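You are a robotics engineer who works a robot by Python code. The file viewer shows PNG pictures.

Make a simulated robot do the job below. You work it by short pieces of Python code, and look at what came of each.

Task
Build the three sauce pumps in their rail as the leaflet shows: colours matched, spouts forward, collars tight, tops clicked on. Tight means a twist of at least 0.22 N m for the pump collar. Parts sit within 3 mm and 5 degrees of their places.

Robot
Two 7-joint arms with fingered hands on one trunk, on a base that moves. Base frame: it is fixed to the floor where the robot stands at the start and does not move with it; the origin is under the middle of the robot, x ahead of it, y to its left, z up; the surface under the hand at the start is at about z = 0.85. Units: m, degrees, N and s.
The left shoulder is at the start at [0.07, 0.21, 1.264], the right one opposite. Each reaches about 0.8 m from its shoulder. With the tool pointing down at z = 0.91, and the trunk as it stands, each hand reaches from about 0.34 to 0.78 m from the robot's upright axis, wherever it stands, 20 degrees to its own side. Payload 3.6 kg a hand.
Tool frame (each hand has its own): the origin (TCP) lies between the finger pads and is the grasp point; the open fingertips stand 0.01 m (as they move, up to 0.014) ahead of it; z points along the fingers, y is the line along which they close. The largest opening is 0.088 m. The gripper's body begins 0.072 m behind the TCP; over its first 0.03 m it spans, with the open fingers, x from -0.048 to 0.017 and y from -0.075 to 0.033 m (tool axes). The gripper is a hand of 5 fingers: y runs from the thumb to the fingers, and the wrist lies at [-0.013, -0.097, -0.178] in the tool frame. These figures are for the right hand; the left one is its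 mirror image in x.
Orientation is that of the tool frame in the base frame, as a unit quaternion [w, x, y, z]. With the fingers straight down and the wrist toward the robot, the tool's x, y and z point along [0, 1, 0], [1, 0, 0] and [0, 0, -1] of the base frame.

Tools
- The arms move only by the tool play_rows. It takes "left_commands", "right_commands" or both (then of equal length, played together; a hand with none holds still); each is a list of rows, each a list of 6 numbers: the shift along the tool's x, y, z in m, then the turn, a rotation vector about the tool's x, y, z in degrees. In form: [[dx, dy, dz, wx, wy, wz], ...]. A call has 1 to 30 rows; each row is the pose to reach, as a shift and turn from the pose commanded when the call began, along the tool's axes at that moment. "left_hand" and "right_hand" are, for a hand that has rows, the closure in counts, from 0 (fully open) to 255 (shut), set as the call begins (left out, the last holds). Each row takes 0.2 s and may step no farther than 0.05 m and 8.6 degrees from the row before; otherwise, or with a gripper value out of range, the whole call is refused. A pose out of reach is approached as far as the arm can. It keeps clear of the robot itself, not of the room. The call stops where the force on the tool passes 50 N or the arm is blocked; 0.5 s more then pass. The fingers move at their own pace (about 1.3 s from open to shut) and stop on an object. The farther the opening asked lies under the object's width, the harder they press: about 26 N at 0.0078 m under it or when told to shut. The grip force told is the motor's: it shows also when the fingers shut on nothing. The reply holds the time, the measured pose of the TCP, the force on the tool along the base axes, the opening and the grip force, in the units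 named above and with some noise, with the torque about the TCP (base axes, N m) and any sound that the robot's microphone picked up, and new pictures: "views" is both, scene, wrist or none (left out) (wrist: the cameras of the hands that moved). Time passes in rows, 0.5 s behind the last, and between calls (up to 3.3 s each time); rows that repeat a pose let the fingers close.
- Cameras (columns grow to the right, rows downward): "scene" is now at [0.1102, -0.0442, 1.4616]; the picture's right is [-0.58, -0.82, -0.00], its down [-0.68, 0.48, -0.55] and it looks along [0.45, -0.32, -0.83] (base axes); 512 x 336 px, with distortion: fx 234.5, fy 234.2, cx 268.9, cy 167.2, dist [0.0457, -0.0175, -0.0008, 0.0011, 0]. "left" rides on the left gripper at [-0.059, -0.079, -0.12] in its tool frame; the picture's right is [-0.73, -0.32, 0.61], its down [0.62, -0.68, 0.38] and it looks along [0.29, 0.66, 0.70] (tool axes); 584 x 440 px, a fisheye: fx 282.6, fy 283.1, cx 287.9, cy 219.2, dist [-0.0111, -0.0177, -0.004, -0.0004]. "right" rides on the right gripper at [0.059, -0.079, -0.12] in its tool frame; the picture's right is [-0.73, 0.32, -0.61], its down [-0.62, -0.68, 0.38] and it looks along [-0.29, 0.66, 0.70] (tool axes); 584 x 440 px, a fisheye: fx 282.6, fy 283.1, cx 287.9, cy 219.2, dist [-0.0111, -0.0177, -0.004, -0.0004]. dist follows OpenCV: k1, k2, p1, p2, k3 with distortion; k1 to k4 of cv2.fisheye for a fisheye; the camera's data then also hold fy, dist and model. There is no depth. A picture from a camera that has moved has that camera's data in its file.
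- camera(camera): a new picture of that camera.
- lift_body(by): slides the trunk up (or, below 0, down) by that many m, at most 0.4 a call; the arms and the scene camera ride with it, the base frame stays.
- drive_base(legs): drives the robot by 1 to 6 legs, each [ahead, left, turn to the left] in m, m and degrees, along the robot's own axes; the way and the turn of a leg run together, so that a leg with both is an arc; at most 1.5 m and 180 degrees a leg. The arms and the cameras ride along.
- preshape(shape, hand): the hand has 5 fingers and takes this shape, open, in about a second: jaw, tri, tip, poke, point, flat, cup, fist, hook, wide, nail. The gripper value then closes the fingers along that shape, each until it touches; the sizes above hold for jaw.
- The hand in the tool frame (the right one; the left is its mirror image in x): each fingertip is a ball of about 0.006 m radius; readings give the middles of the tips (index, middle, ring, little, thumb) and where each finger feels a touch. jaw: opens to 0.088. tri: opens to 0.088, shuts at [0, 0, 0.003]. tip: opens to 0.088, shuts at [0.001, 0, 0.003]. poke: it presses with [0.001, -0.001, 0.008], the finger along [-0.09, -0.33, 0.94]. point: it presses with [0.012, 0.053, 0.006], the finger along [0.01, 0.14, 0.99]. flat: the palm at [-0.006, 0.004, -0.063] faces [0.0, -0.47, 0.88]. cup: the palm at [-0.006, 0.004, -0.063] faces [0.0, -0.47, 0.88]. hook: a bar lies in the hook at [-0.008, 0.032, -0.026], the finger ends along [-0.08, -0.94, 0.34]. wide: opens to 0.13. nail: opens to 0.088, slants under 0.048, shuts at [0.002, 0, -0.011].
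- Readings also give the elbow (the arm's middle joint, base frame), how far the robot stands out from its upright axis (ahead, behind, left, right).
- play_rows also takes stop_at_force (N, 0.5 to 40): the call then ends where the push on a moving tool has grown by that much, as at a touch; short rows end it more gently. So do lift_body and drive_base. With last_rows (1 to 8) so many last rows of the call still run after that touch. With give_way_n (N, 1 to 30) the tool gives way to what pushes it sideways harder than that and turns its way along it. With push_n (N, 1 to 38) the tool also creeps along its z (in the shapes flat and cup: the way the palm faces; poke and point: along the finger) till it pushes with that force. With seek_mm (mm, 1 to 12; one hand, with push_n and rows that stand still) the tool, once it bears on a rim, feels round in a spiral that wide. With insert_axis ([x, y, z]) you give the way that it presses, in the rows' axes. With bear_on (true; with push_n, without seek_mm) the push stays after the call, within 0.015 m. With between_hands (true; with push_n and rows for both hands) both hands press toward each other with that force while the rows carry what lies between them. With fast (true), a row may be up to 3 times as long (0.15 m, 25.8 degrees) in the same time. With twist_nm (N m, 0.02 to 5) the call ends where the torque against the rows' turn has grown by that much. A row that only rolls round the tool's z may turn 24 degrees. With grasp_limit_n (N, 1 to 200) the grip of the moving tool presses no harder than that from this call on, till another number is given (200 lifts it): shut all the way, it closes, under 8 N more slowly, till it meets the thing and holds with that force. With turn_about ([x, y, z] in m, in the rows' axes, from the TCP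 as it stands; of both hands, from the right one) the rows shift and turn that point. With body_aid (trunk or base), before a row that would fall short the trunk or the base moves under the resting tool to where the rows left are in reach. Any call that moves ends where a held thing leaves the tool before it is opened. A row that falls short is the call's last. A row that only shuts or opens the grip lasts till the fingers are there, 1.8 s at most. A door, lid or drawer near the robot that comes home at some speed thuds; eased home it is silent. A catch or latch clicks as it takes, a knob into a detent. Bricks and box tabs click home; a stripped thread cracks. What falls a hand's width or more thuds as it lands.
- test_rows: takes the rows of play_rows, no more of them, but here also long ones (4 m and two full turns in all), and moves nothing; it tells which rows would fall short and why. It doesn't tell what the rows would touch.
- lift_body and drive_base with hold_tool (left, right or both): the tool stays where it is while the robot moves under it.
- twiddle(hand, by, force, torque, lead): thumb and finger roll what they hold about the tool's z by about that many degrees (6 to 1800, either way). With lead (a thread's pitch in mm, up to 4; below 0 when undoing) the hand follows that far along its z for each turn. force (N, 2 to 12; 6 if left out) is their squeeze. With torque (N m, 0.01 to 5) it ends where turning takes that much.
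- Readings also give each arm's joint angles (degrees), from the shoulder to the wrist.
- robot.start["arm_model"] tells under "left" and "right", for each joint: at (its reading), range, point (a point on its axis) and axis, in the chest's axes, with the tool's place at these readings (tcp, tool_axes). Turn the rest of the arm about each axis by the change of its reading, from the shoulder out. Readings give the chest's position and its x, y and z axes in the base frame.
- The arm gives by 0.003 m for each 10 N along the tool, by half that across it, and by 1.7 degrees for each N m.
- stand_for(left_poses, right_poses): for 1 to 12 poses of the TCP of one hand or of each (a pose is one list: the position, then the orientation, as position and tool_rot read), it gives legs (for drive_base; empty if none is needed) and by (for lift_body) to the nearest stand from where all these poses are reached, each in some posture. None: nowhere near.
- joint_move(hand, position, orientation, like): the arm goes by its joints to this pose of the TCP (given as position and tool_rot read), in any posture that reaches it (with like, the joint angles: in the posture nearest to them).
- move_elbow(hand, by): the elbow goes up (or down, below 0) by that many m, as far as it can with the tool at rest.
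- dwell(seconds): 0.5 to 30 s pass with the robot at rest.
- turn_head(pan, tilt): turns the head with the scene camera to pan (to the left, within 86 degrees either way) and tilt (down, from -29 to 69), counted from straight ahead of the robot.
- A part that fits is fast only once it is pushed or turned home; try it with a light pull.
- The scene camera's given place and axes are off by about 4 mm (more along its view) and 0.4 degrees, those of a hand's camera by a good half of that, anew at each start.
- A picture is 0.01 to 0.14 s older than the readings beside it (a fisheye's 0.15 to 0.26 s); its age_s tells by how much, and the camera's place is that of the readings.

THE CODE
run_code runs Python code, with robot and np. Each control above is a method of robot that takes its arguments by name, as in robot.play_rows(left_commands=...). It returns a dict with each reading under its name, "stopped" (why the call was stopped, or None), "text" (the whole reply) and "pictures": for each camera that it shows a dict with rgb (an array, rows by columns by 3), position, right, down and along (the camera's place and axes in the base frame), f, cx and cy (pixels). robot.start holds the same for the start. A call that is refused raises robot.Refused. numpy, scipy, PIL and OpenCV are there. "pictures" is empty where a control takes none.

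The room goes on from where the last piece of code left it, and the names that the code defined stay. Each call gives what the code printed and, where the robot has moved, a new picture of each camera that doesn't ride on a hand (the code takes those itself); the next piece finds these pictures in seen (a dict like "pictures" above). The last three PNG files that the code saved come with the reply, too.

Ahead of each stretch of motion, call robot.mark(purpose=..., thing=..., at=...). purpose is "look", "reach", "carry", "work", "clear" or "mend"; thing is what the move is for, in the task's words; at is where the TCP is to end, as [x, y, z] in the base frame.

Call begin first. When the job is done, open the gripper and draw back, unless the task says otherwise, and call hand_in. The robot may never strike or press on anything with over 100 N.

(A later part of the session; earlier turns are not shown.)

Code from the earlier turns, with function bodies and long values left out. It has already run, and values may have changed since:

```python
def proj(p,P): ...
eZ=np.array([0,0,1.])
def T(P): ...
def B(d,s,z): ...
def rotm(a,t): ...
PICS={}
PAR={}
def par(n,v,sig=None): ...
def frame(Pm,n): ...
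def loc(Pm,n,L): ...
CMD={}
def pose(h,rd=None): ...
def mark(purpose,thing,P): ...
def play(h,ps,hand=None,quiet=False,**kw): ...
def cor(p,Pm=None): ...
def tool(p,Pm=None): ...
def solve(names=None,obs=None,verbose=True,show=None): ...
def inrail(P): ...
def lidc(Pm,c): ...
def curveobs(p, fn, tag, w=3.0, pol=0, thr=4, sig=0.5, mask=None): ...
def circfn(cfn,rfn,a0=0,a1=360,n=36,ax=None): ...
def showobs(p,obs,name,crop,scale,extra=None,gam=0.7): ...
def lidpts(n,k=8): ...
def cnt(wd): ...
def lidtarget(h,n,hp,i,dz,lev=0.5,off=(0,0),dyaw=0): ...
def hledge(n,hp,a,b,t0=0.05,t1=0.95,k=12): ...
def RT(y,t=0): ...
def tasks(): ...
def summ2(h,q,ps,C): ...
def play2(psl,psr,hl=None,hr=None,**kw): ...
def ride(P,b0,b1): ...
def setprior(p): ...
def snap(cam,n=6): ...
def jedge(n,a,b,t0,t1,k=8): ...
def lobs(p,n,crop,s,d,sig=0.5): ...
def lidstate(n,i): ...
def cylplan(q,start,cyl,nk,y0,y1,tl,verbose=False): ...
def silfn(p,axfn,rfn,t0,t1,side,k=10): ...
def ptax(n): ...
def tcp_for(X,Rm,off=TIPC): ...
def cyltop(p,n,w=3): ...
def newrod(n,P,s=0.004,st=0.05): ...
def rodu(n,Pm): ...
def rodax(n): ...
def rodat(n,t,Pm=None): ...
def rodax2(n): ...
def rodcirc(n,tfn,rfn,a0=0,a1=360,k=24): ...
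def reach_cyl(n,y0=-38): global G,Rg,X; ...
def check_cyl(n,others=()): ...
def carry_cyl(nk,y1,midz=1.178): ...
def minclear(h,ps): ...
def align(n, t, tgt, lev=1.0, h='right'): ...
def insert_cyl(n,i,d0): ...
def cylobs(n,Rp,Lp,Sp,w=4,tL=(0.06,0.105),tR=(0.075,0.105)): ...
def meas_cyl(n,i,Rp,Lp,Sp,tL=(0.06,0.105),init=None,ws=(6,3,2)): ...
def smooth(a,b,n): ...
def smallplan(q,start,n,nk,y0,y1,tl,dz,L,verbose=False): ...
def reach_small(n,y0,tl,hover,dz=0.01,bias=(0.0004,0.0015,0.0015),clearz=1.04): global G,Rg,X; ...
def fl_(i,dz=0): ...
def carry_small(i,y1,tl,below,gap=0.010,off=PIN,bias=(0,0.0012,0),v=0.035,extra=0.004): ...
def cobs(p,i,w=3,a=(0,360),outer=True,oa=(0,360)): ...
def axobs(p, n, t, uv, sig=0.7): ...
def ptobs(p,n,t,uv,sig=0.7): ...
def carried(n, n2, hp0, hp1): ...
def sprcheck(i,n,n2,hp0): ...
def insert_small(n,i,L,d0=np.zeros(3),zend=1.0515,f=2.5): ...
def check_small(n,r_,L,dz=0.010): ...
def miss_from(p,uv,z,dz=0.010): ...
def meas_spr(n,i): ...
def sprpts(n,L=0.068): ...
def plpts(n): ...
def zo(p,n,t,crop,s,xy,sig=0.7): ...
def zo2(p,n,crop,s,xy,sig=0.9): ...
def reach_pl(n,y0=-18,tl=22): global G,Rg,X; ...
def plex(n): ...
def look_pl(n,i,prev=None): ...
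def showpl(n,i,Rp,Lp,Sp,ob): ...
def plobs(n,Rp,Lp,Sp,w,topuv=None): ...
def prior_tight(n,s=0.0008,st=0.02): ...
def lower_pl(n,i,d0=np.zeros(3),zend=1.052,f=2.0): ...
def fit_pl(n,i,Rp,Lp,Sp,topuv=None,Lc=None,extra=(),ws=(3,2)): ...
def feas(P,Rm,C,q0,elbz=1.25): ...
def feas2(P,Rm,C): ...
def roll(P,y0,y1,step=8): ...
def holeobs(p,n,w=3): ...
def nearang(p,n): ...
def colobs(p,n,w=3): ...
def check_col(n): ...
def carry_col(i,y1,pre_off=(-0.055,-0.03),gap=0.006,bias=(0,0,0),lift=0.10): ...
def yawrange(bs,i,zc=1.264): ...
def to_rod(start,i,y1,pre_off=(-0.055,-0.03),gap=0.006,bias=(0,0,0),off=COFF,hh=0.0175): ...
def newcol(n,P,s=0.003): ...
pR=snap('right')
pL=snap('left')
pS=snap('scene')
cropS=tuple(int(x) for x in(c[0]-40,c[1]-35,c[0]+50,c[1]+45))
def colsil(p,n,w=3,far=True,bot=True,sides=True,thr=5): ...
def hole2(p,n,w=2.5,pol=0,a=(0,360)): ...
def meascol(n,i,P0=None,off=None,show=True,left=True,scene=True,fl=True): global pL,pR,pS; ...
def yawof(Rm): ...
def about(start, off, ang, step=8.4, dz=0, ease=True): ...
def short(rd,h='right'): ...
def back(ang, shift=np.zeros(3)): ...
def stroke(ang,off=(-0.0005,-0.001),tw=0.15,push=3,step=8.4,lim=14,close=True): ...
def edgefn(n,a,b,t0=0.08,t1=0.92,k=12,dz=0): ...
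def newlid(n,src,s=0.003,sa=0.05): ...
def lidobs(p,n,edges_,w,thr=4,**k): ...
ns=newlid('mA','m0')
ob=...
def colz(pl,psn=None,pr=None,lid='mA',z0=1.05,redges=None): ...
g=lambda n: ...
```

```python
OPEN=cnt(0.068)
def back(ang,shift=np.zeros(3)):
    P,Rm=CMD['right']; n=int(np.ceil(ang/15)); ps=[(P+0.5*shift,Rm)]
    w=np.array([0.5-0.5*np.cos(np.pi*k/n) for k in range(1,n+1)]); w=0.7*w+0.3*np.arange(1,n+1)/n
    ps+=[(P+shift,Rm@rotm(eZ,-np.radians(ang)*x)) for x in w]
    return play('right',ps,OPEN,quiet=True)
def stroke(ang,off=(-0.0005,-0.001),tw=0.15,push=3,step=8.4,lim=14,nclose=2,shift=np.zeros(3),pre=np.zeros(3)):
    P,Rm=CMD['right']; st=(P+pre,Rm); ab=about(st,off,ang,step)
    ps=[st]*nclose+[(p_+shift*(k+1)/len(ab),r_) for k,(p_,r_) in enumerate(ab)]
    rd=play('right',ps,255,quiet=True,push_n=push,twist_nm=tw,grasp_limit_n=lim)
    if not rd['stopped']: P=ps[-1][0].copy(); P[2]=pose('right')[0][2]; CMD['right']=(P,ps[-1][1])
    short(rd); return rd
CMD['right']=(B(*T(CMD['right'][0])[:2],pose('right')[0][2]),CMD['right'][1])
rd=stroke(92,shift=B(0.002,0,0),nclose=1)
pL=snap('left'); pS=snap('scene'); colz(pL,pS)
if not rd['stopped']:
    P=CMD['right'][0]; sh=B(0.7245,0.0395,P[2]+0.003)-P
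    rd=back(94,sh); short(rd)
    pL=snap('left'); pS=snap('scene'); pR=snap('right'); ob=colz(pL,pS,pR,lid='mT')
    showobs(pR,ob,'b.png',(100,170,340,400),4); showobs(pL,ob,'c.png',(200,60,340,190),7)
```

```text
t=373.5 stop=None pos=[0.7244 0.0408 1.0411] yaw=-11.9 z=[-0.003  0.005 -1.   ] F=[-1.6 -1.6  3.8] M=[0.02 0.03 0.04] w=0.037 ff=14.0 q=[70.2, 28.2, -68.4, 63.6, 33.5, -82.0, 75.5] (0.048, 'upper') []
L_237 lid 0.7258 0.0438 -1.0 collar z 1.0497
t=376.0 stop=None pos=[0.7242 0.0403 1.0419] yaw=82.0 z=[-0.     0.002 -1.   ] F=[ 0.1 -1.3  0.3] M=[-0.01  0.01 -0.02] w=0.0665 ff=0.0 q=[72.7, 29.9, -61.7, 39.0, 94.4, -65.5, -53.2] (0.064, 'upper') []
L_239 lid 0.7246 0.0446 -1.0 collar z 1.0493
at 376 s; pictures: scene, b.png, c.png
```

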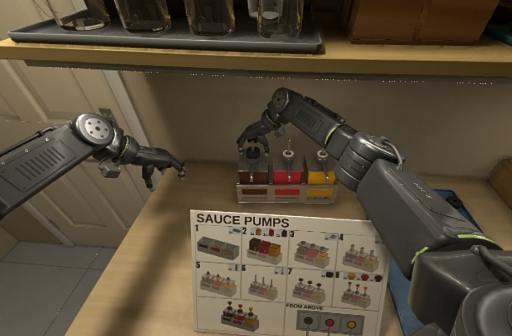

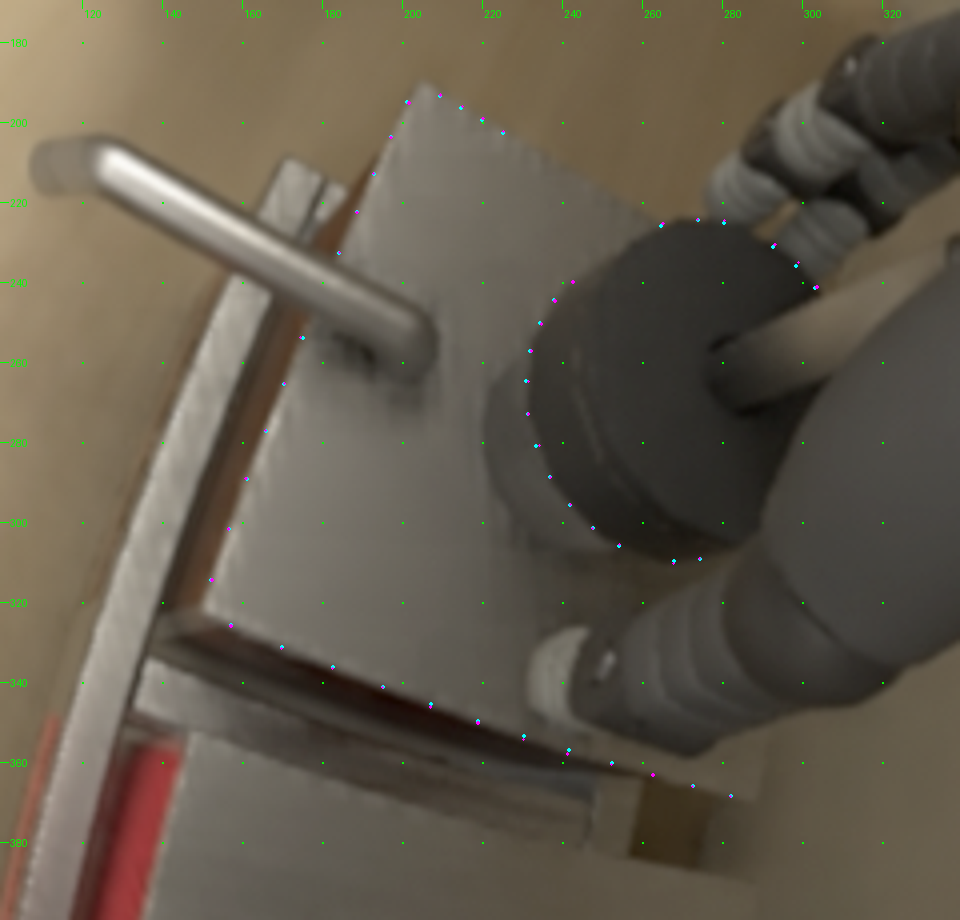

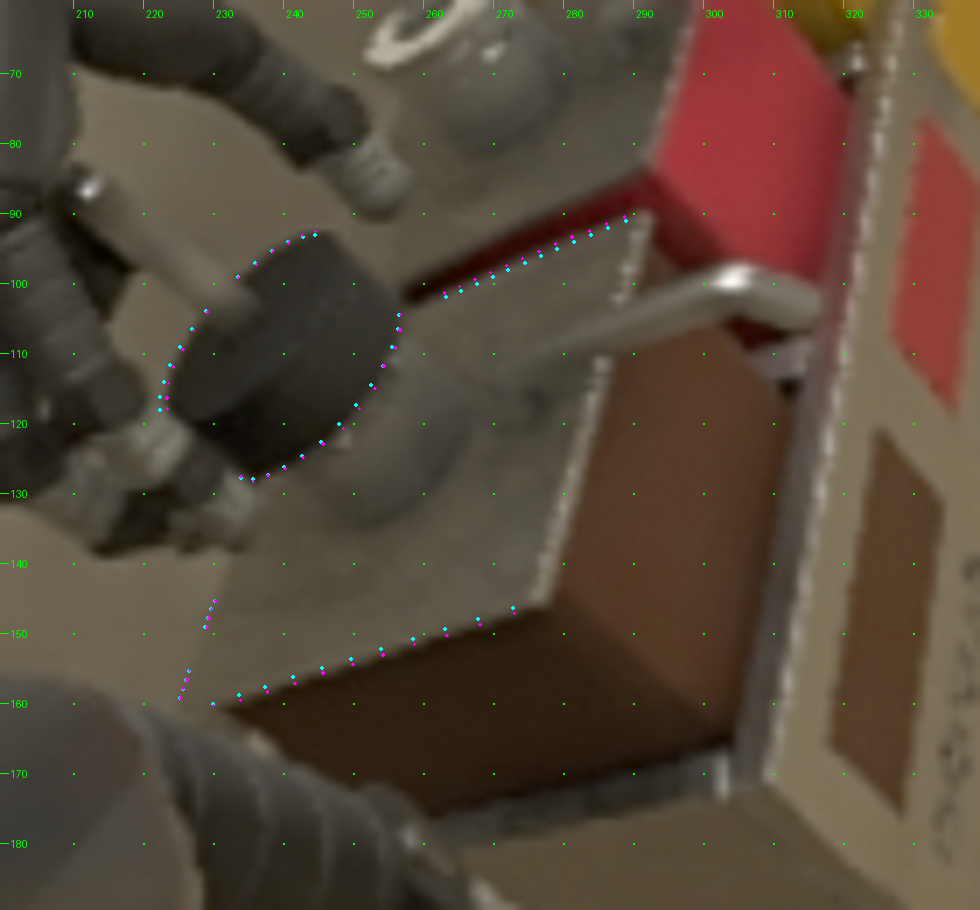

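```python
NEU=np.array([-0.0005,-0.001,0])
def slotc(i): o,f,l=frame(PAR,'rail'); return o+(1-i)*PAR['rail.p']*l
def look(i,show=False,**k):
    global pL,pS,pR
    pL=snap('left'); pS=snap('scene'); pR=snap('right'); ob=colz(pL,pS,pR,lid='mT',z0=PAR['hT.z']-0.0006,**k)
    c=B(PAR['mT.d'],PAR['mT.s'],PAR['hT.z']); P,Rm=tool(pR); print('   in tool',(Rm.T@(c-P)).round(4),'off slot',(inrail(c)[0][:2]-[0,(1-i)*PAR['rail.p']]).round(4))
    if show: showobs(pR,ob,'b.png',(100,170,340,400),4); cc=proj(cor(pL),c)[0].astype(int); showobs(pL,ob,'c.png',(int(cc[0])-40,max(int(cc[1])-45,0),int(cc[0])+100,int(cc[1])+80),7)
    return c,P,Rm
def cycle(i,ang,y0,c,P,Rm,gain=0.8,bias=np.zeros(3),**k):
    pre=c-Rm@NEU-0.0045*eZ-P; pre[:2]*=0.8
    sh=gain*(slotc(i)-c)+bias; sh[2]=0; print('pre',T(pre).round(4),'shift',T(sh).round(4))
    rd=stroke(ang,pre=pre,shift=sh,nclose=2,**k)
    if rd['stopped']: return rd
    rd=back(y0-yawof(CMD['right'][1]),0.0015*eZ); return rd
c=B(PAR['mT.d'],PAR['mT.s'],PAR['hT.z']); P,Rm=tool(pR); print(T(slotc(0)))
for k in range(2):
    rd=cycle(0,92,82,c,P,Rm)
    if rd['stopped']: break
    c,P,Rm=look(0,show=True)
```

```text
[0.7248 0.0407 0.    ]
pre [-0.0005  0.0039  0.003 ] shift [ 0.0001 -0.0031  0.    ]
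t=379.1 stop=None pos=[0.7243 0.042  1.0441] yaw=-9.8 z=[ 0.001  0.002 -1.   ] F=[-1.1  0.5  2.5] M=[0.01 0.07 0.02] w=0.0365 ff=13.9 q=[71.6, 29.4, -70.9, 64.7, 35.8, -80.5, 74.7] (0.052, 'upper') []
L_242 lid 0.7262 0.0416 -2.1 collar z 1.0481
   in tool [ 0.0007  0.0021 -0.0044] off slot [0.0015 0.0008]
pre [-0.0006  0.0026 -0.0001] shift [-0.0011 -0.0007  0.    ]
t=385.6 stop=None pos=[0.7251 0.0422 1.0422] yaw=-9.9 z=[ 0.004  0.002 -1.   ] F=[1.5 1.9 2.6] M=[-0.01 -0.02  0.07] w=0.0376 ff=13.7 q=[71.4, 29.2, -71.0, 64.5, 35.5, -80.4, 75.0] (0.052, 'upper') []
L_245 lid 0.726 0.0412 -4.1 collar z 1.0484
   in tool [ 0.0003 -0.0008 -0.0061] off slot [0.0013 0.0003]
at 389 s; pictures: scene, b.png, c.png
```

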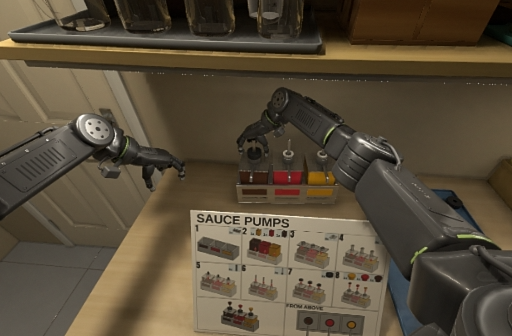

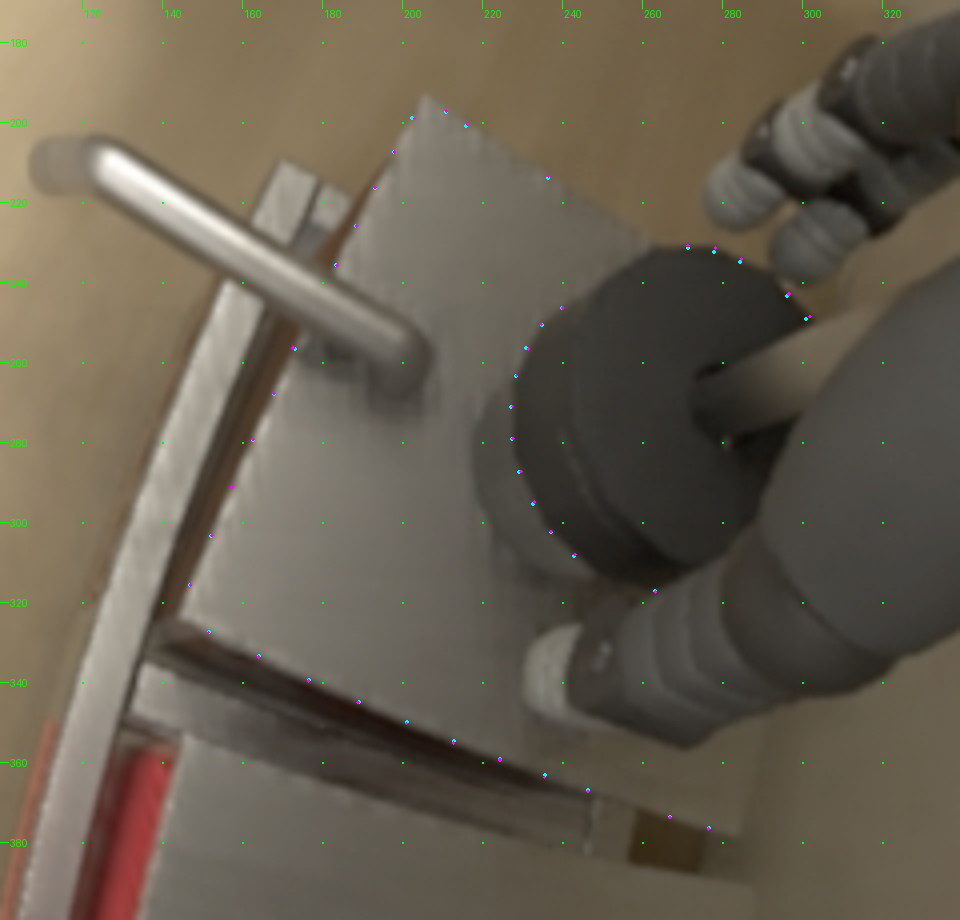

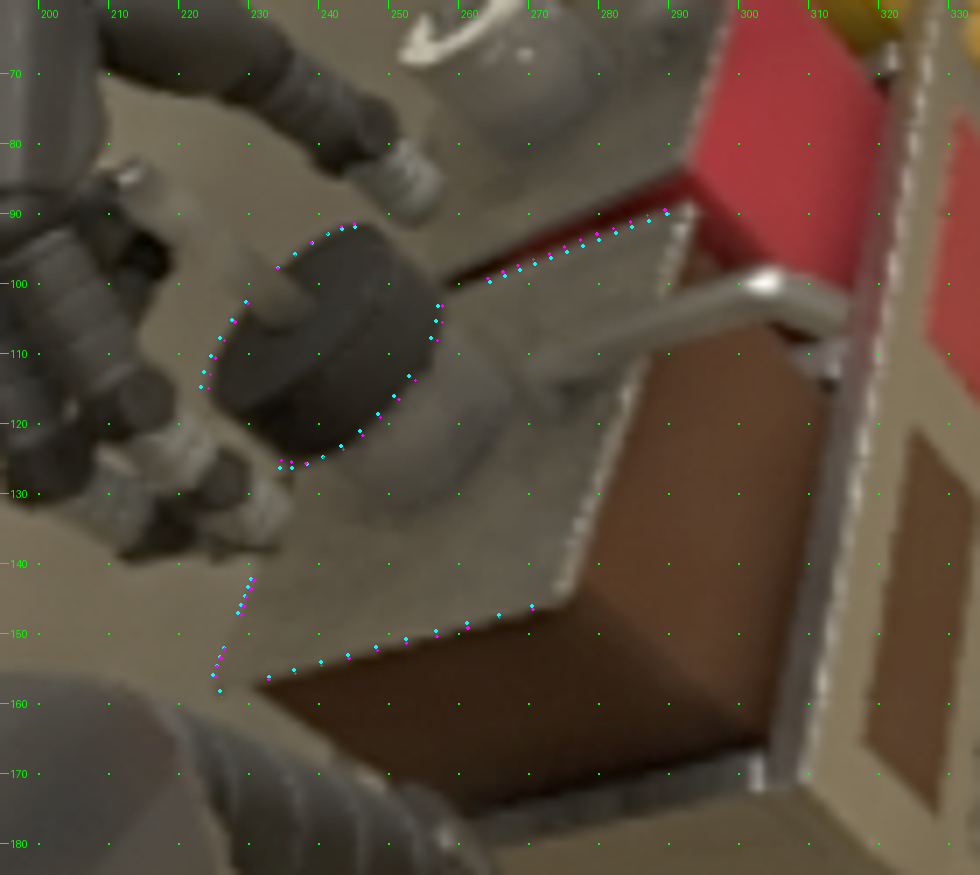

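```python
for k in range(2):
    rd=cycle(0,92,82,c,P,Rm)
    if rd['stopped']: print(rd['stopped']); break
    c,P,Rm=look(0,show=True)
```

```text
pre [-0.0006  0.0003  0.0016] shift [-0.001  -0.0003  0.    ]
t=392.4 stop=None pos=[0.7238 0.0411 1.0422] yaw=-10.1 z=[ 0.007 -0.001 -1.   ] F=[1.5 3.  1.7] M=[0.02 0.03 0.06] w=0.0368 ff=14.1 q=[70.5, 29.3, -69.6, 65.3, 34.2, -81.2, 75.0] (0.049, 'upper') []
L_248 lid 0.7239 0.0386 -1.7 collar z 1.0475
   in tool [ 0.0016 -0.0019 -0.0058] off slot [-0.001  -0.0021]
pre [-0.0018 -0.0005  0.0013] shift [0.0007 0.0017 0.    ]
t=398.7 stop=None pos=[0.7251 0.0412 1.0408] yaw=-9.9 z=[ 0.004  0.002 -1.   ] F=[ 1.1 -1.1  2.5] M=[-0.01  0.06  0.01] w=0.0381 ff=13.8 q=[70.3, 29.0, -69.0, 64.7, 34.0, -80.9, 74.3] (0.047, 'upper') []
L_251 lid 0.7249 0.0406 -2.0 collar z 1.047
   in tool [ 0.0016 -0.0016 -0.0049] off slot [ 0.0001 -0.0001]
at 402 s; pictures: scene, b.png, c.png
```

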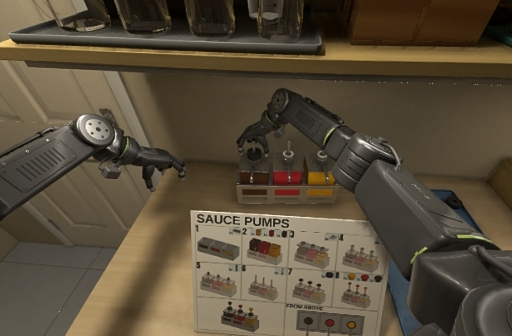

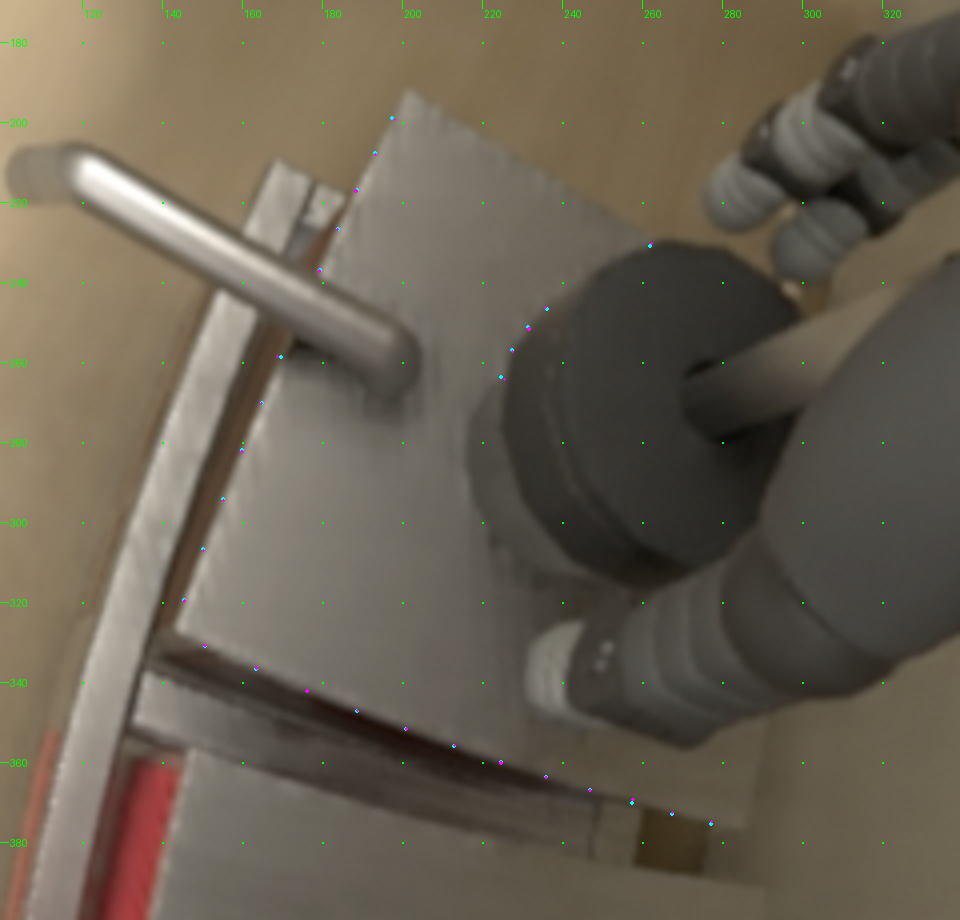

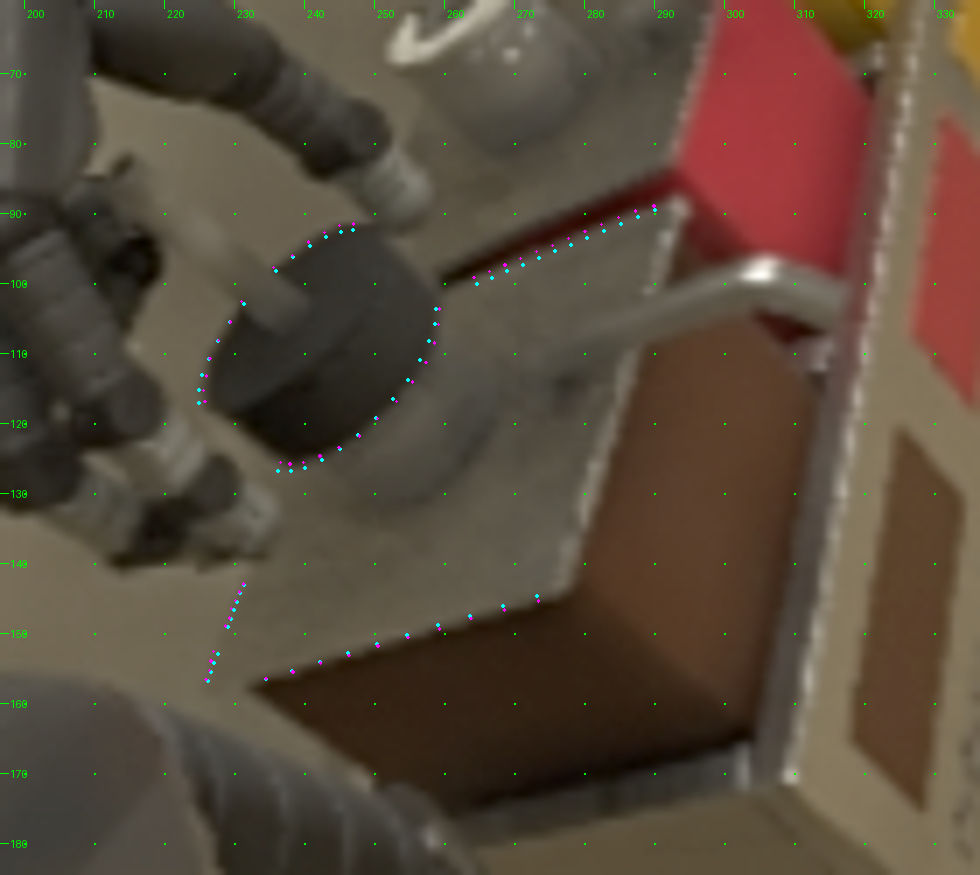

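```python
NS=7
for k in range(5):
    rd=cycle(0,92,82,c,P,Rm,gain=0.6); NS+=1
    if rd['stopped']: print(rd['stopped']); break
    c,P,Rm=look(0,show=True)
    if P[2]<1.035: break
print(NS)
```

```text
pre [-0.0018 -0.0003  0.0004] shift [-0.0001  0.0001  0.    ]
t=405.0 stop=None pos=[0.7238 0.0395 1.0396] yaw=-9.9 z=[ 0.004  0.002 -1.   ] F=[-2.2 -2.8  3.4] M=[-0.02  0.03  0.04] w=0.0359 ff=13.9 q=[69.9, 28.9, -68.9, 64.3, 33.9, -80.4, 74.1] (0.046, 'upper') []
L_254 lid 0.7257 0.0414 -2.9 collar z 1.0465
   in tool [ 0.0009  0.0008 -0.0081] off slot [0.0009 0.0006]
pre [-0.0009  0.0016  0.0036] shift [-0.0005 -0.0004  0.    ]
t=411.4 stop=None pos=[0.7241 0.0395 1.0399] yaw=-10.0 z=[ 0.008  0.004 -1.   ] F=[-0.4 -1.7  4.1] M=[-0.02  0.03  0.01] w=0.0369 ff=13.9 q=[69.4, 28.8, -67.8, 64.8, 32.8, -81.1, 74.3] (0.045, 'upper') []
L_257 lid 0.7276 0.0417 -4.3 collar z 1.0454
   in tool [-0.0004  0.0003 -0.0051] off slot [0.0029 0.0008]
pre [0.0001 0.0011 0.0006] shift [-0.0017 -0.0006  0.    ]
t=418.8 stop=None pos=[0.7255 0.0413 1.0393] yaw=-10.0 z=[ 0.004 -0.001 -1.   ] F=[ 0.6 -1.6  3.2] M=[-0.01  0.07  0.02] w=0.0372 ff=13.8 q=[69.4, 28.6, -67.8, 64.4, 32.9, -80.9, 73.9] (0.044, 'upper') []
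L_260 lid 0.7262 0.041 -4.1 collar z 1.0452
   in tool [ 0.0004 -0.0007 -0.0054] off slot [0.0014 0.0002]
pre [-0.0007  0.0004  0.0009] shift [-0.0008 -0.0002  0.    ]
t=425.3 stop=None pos=[0.7259 0.0396 1.0398] yaw=-9.8 z=[ 0.005  0.003 -1.   ] F=[ 0.1 -1.8  3.1] M=[ 0.01 -0.02  0.04] w=0.0364 ff=13.9 q=[69.2, 28.8, -67.6, 64.7, 32.8, -80.9, 73.9] (0.043, 'upper') []
L_263 lid 0.7261 0.042 -3.4 collar z 1.0453
   in tool [ 0.0004  0.0001 -0.0059] off slot [0.0014 0.0012]
pre [-0.0006  0.0009  0.0014] shift [-0.0008 -0.0008  0.    ]
t=431.6 stop=None pos=[0.7237 0.0396 1.0396] yaw=-9.8 z=[ 0.007  0.002 -1.   ] F=[-0.4 -0.1  2.5] M=[-0.03  0.04  0.06] w=0.0369 ff=14.1 q=[69.8, 29.3, -68.8, 65.2, 33.7, -80.7, 74.4] (0.045, 'upper') []
L_266 lid 0.725 0.0406 -4.2 collar z 1.0441
   in tool [ 0.0013  0.0003 -0.0066] off slot [ 0.0002 -0.0001]
12
at 435 s; pictures: scene, b.png, c.png
```

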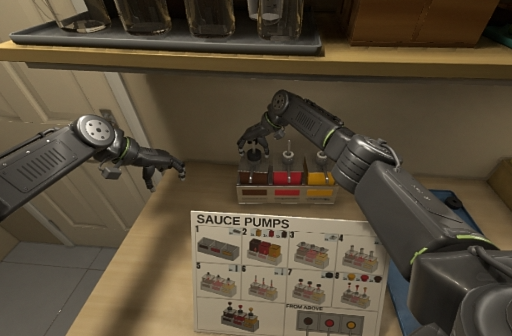

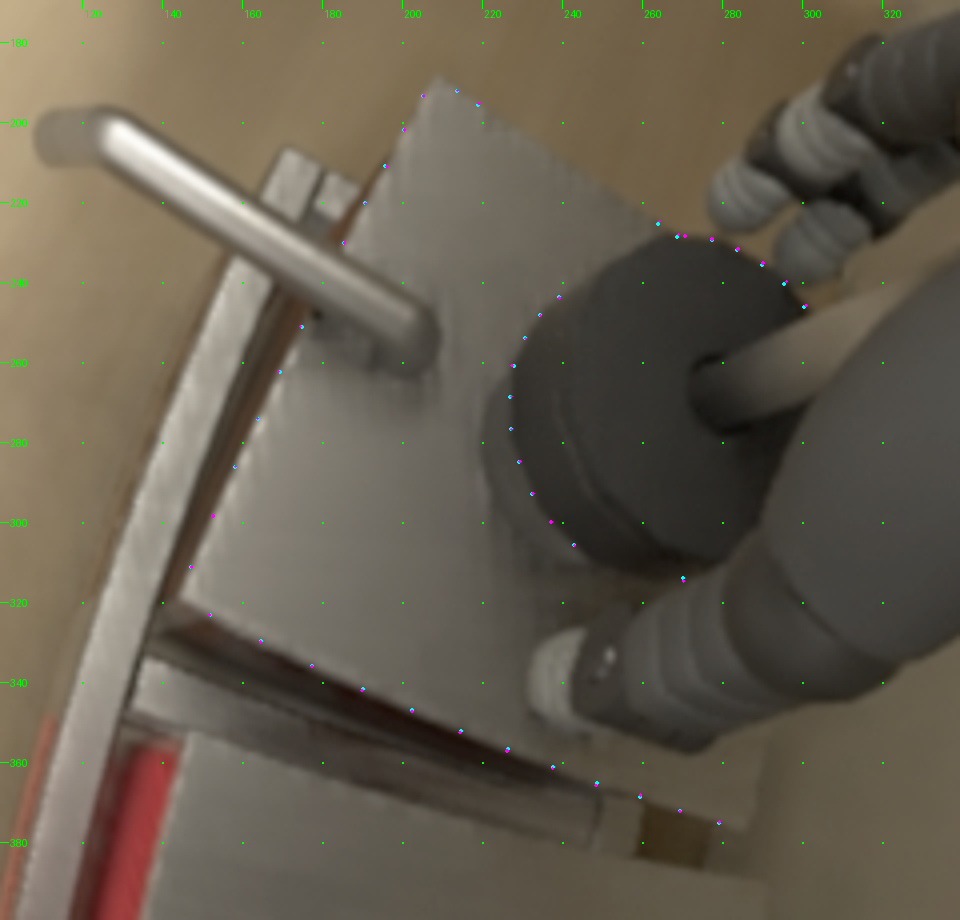

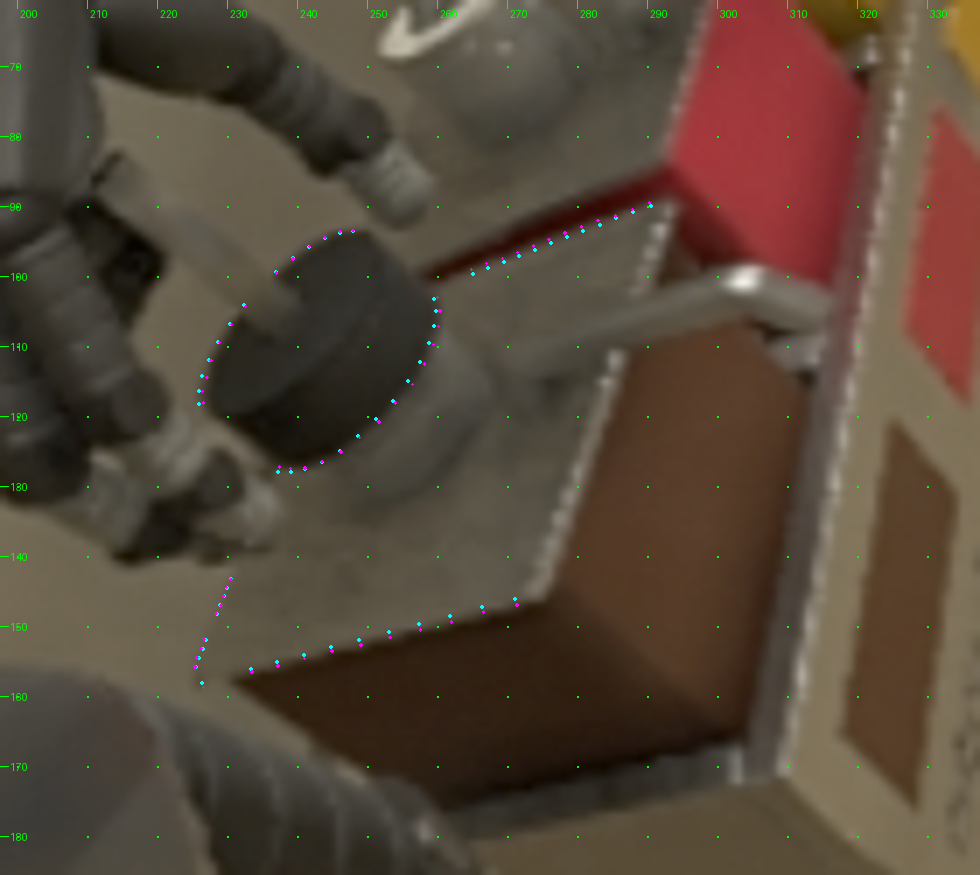

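```python
def cycle(i,ang,y0,c,P,Rm,gain=0.6,bias=np.zeros(3),dep=0.003,**k):
    pre=c-Rm@NEU-dep*eZ-P; pre[:2]*=0.7
    sh=gain*(slotc(i)-c)+bias; sh[2]=0; print('pre',T(pre).round(4),'shift',T(sh).round(4))
    rd=stroke(ang,pre=pre,shift=sh,nclose=2,**k)
    if rd['stopped']: return rd
    rd=back(y0-yawof(CMD['right'][1]),0.002*eZ); return rd
for k in range(5):
    rd=cycle(0,92,82,c,P,Rm); NS+=1
    if rd['stopped']: print(rd['stopped']); break
    c,P,Rm=look(0,show=True)
    if P[2]<1.034: break
print(NS)
```

```text
pre [-0.0012  0.0011  0.0036] shift [-0.0001  0.0001  0.    ]
t=438.0 stop=None pos=[0.7235 0.0399 1.0399] yaw=-9.9 z=[ 0.004  0.005 -1.   ] F=[-0.1 -1.5  2.8] M=[-0.02  0.03  0.03] w=0.0369 ff=13.9 q=[69.6, 28.9, -68.3, 64.5, 33.6, -80.6, 74.2] (0.046, 'upper') []
L_269 lid 0.7264 0.0396 -4.2 collar z 1.0431
   in tool [-0.0001 -0.0004 -0.0019] off slot [ 0.0016 -0.0013]
pre [-0.0002  0.0005 -0.0011] shift [-0.001   0.0007  0.    ]
t=445.1 stop=None pos=[0.7253 0.0408 1.0389] yaw=-9.9 z=[ 0.006  0.001 -1.   ] F=[-1.4 -2.2  2.2] M=[-0.06  0.03  0.04] w=0.0373 ff=14.1 q=[69.2, 28.3, -67.9, 63.8, 32.8, -80.5, 74.0] (0.045, 'upper') []
L_272 lid 0.7253 0.0406 -3.8 collar z 1.0431
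   in tool [ 0.0004 -0.0009 -0.0048] off slot [ 0.0005 -0.0001]
pre [-0.0006  0.0002  0.0018] shift [-0.0003  0.0001  0.    ]
t=451.5 stop=None pos=[0.7245 0.0404 1.0388] yaw=-10.1 z=[ 0.002  0.003 -1.   ] F=[-0.8 -2.1  4. ] M=[-0.    0.01  0.03] w=0.0371 ff=13.7 q=[69.4, 28.5, -68.1, 63.9, 33.2, -80.6, 74.1] (0.045, 'upper') []
L_275 lid 0.7258 0.0409 -3.8 collar z 1.0422
   in tool [ 0.0021  0.0001 -0.0044] off slot [0.0011 0.0001]
pre [-0.0017  0.001   0.0014] shift [-0.0006 -0.0001  0.    ]
t=458.0 stop=stopped in row 10 (right hand): the torque grew by the amount asked; the commanded pose is pos=[0.7239 0.0406 1.0382] yaw=29.2 z=[ 0.  0. -1.] F=[-0.7 -0.3  1.3] M=[-0.02  0.03  0.25] w=0.0363 ff=14.4 q=[68.9, 37.7, -68.6, 68.7, 52.1, -59.1, 33.7] (0.05, 'upper') []
stopped in row 10 (right hand): the torque grew by the amount asked; the commanded pose is now the measured one
16
at 458 s; pictures: scene, b.png, c.png
```

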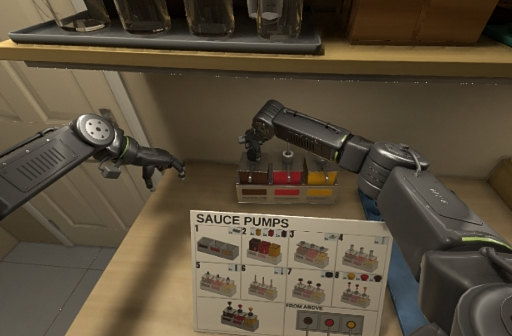

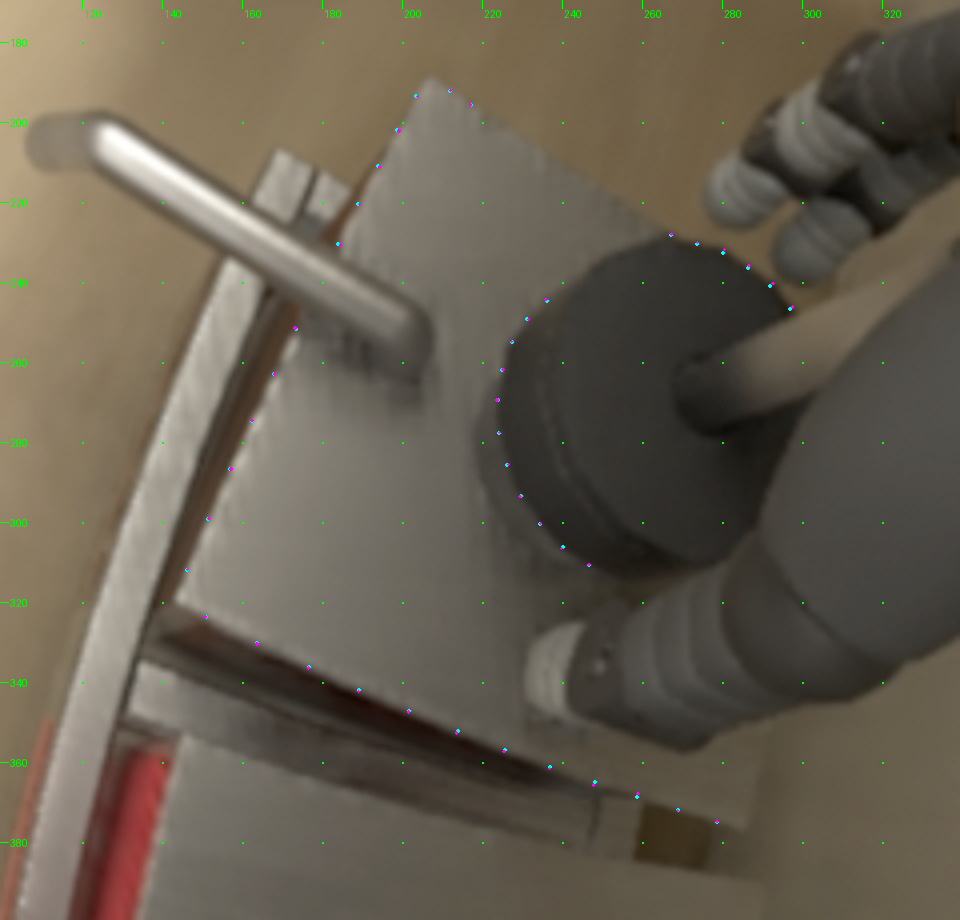

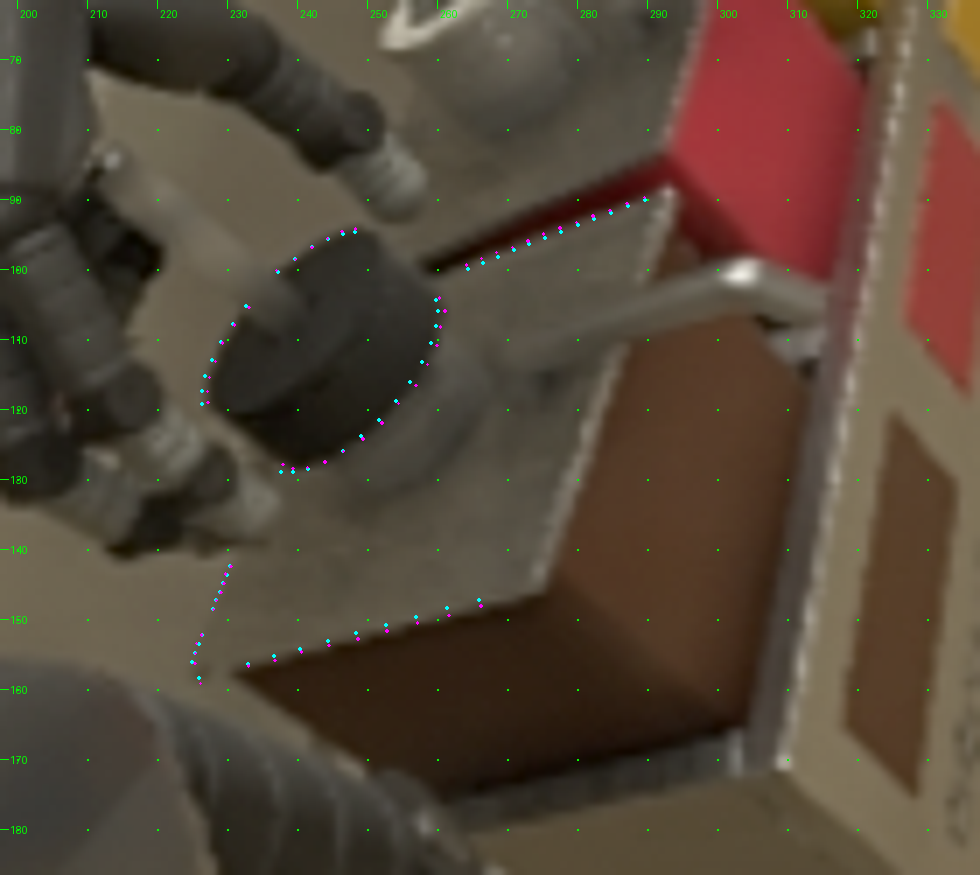

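```python
pL=snap('left'); pS=snap('scene'); ob=colz(pL,pS,None,lid='mT',z0=1.042)
def tighten(deg,tw,step=1.5,lim=24):
    n=int(np.ceil(deg/step)); P,Rm=CMD['right']
    ps=[(P,Rm)]+[(P,Rm@rotm(eZ,np.radians(deg*k/n))) for k in range(1,n+1)]
    rd=play('right',ps,255,quiet=True,twist_nm=tw,grasp_limit_n=lim); short(rd); return rd
rd=tighten(15,0.10)
pL=snap('left'); pS=snap('scene'); ob=colz(pL,pS,None,lid='mT',z0=1.042)
print(rd['text'][-1200:])
```

```text
L_278 lid 0.7256 0.0402 -5.8 collar z 1.0423
t=459.2 stop=stopped in row 3 (right hand): the torque grew by the amount asked; the commanded pose is  pos=[0.7236 0.0405 1.0383] yaw=29.0 z=[-0.006  0.    -1.   ] F=[-0.3 -0.4 -0.2] M=[0.02 0.03 0.37] w=0.0324 ff=23.8 q=[68.8, 37.8, -68.4, 68.7, 52.2, -59.2, 33.8] (0.05, 'upper') []
L_280 lid 0.7255 0.0421 -5.4 collar z 1.0421
07, -0.0521], [-0.0003, -0.0363, 0.0029]]
left_joint angles: [85.4, 13.7, -91.7, 49.3, 117.3, -59.6, -52.2]
left_elbow: [0.31, 0.2251, 1.2814]
right_position: [0.6819, -0.2454, 1.0383]
right_tool_rot: [-0.003, 0.669, 0.743, -0.001]
right_wrist_force: [-0.4, -0.3, -0.2]
right_wrist_torque: [0.03, 0.02, 0.37]
right_width: 0.0324
right_finger_force: 23.8
right_shape: tri
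right_fingertips: [[0.0074, 0.024, 0.0027], [-0.0072, 0.0246, 0.0031], [-0.0206, -0.0037, -0.0546], [-0.0308, -0.0042, -0.0585], [-0.0028, -0.026, 0.0008]]
right_touch: [[0.0067, 0.0204, 0.0033], [-0.0064, 0.0208, 0.0029], -, -, [-0.0012, -0.0232, 0.0021]]
right_joint angles: [68.8, 37.8, -68.4, 68.7, 52.2, -59.2, 33.8]
right_elbow: [0.3251, -0.4098, 1.2211]
right joints allow a turn about the tool's z of: [80.0, -60.0]
trunk travel left (down, up): [-0.841, 0.099]
robot x, y, heading: [-0.0319, -0.0744, 6.9]
stands out: [0.741, 0.267, 0.32, 0.451]
chest position: [-0.0264, -0.0768, 1.3049]
chest axes: [[0.9925, 0.1226, -0.0034], [-0.1226, 0.9925, 0.0007], [0.0035, -0.0003, 1.0]]
head pan, tilt: [-26.1, 42.0]
stopped in row 3 (right hand): the torque grew by the amount asked; the commanded pose is now the measured one
at 459 s; pictures: scene
```

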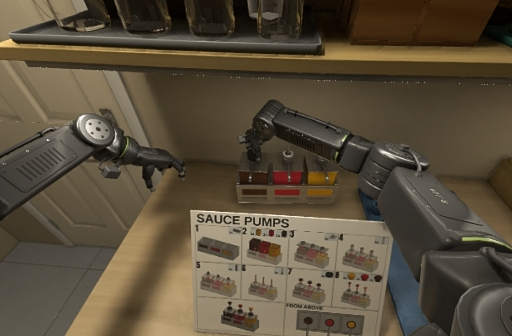

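```python
mark('work','turn the chocolate pump straight again (spout forward)',CMD['right'][0])
def unwind(deg,step=2,tw=None,lim=14,shift=np.zeros(3)):
    n=int(np.ceil(abs(deg)/step)); P,Rm=CMD['right']
    ps=[(P+shift*k/n,Rm@rotm(eZ,-np.radians(deg*k/n))) for k in range(1,n+1)]
    kw={'twist_nm':tw} if tw else {}
    rd=play('right',ps,255,quiet=True,grasp_limit_n=lim,**kw); short(rd); return rd
rd=unwind(7,tw=0.47,lim=24)
pL=snap('left'); pS=snap('scene'); pR=snap('right'); ob=colz(pL,pS,None,lid='mT',z0=1.042)
showobs(pR,ob,'b.png',(60,100,400,440),3,extra=np.vstack([lidpts('mT'),lidpts('m1')])); showobs(pL,ob,'c.png',(200,0,360,200),5,extra=np.vstack([lidpts('mT'),lidpts('m1'),lidpts('m2')]))
```

```text
t=460.4 stop=None pos=[0.7252 0.0401 1.0393] yaw=35.6 z=[ 0.001  0.002 -1.   ] F=[ 0.7 -3.2  0.6] M=[-0.05  0.01  0.22] w=0.0327 ff=23.9 q=[68.5, 38.4, -67.6, 67.6, 57.0, -56.7, 24.3] (0.049, 'upper') []
L_282 lid 0.7245 0.0417 -5.2 collar z 1.042
at 460 s; pictures: scene, b.png, c.png
```

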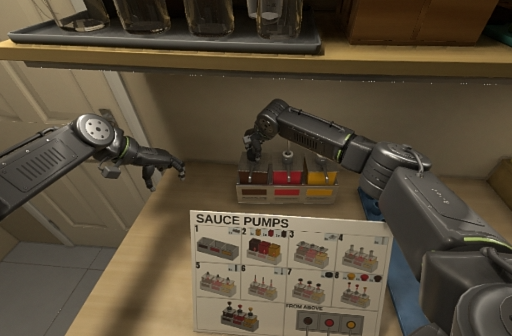

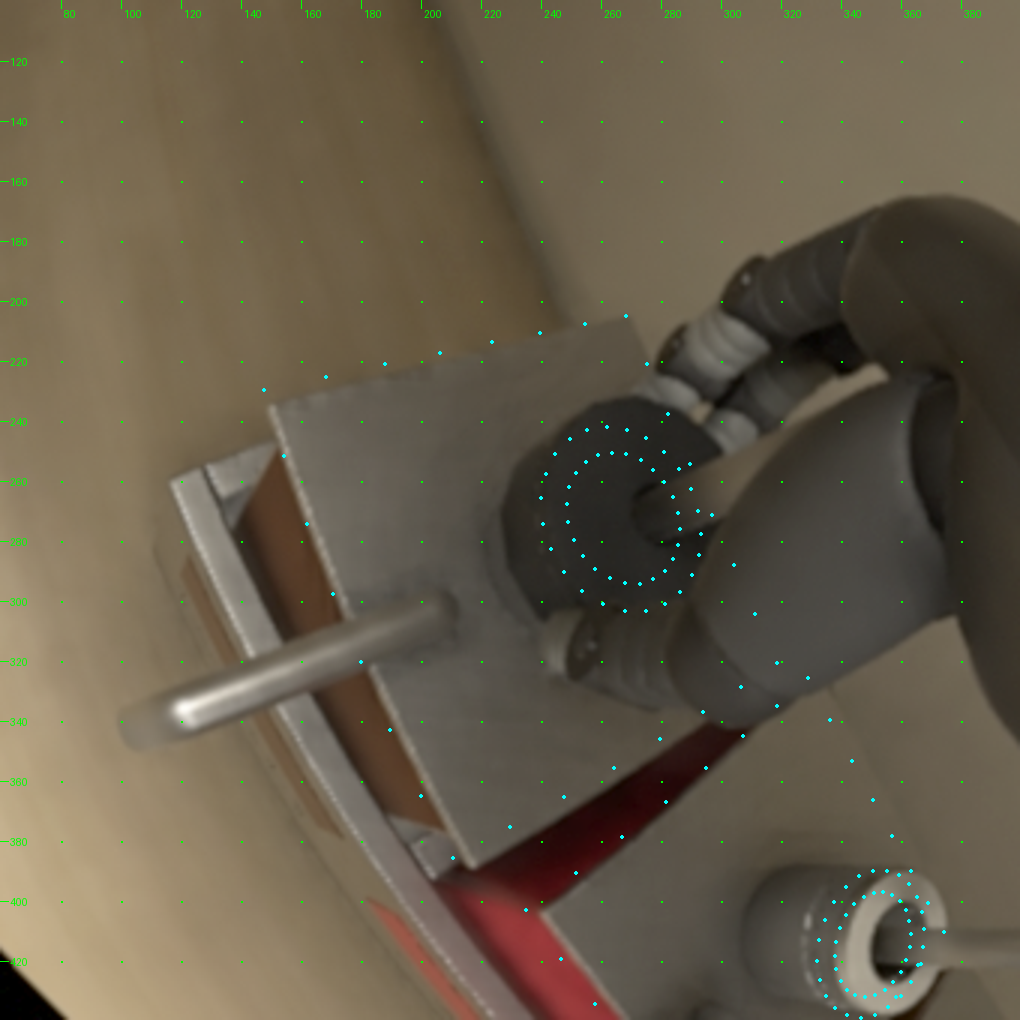

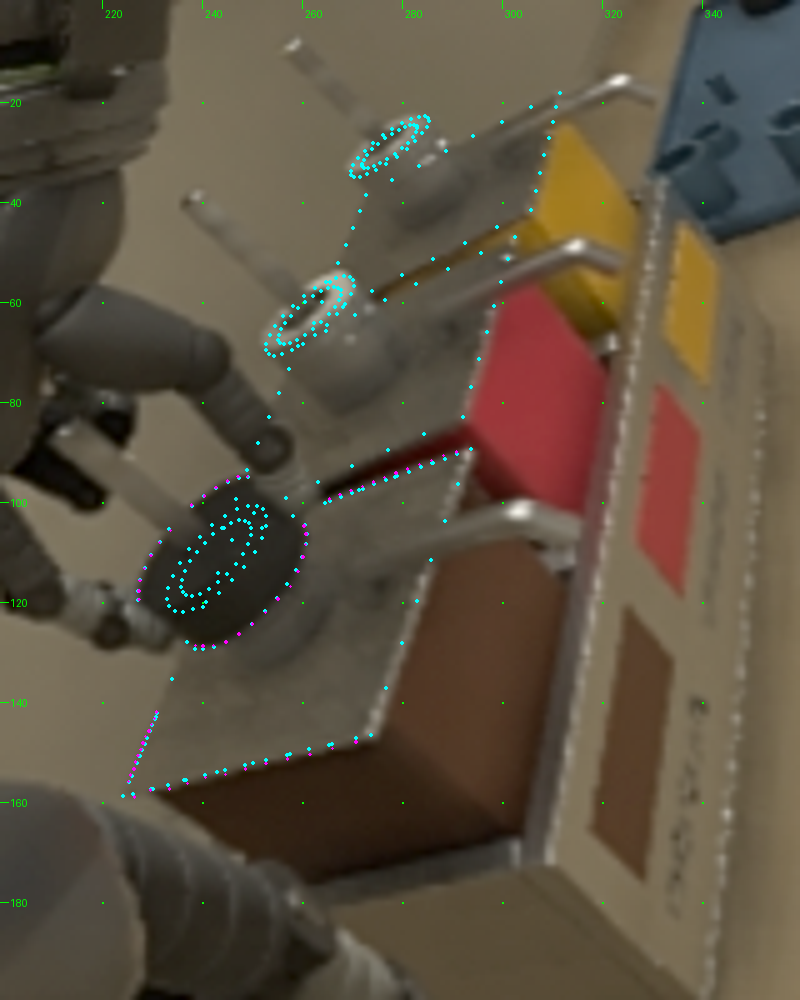

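```python
rd=unwind(13,step=3,tw=0.33,lim=24,shift=B(0,-0.001,0))
pL=snap('left'); pS=snap('scene'); pR=snap('right'); ob=colz(pL,pS,None,lid='mT',z0=1.042)
showobs(pR,ob,'b.png',(60,100,400,440),3,extra=np.vstack([lidpts('mT'),lidpts('m1')])); showobs(pL,ob,'c.png',(200,0,360,200),5,extra=np.vstack([lidpts('mT'),lidpts('m1'),lidpts('m2')]))
```

```text
t=461.9 stop=None pos=[0.7252 0.0407 1.039 ] yaw=47.8 z=[ 0.     0.002 -1.   ] F=[0.3 0.7 2.3] M=[-0.    0.01 -0.1 ] w=0.0327 ff=23.9 q=[68.1, 38.2, -65.5, 63.5, 67.6, -54.3, 4.2] (0.049, 'upper') []
L_285 lid 0.7243 0.0427 -2.0 collar z 1.0421
at 462 s; pictures: scene, b.png, c.png
```

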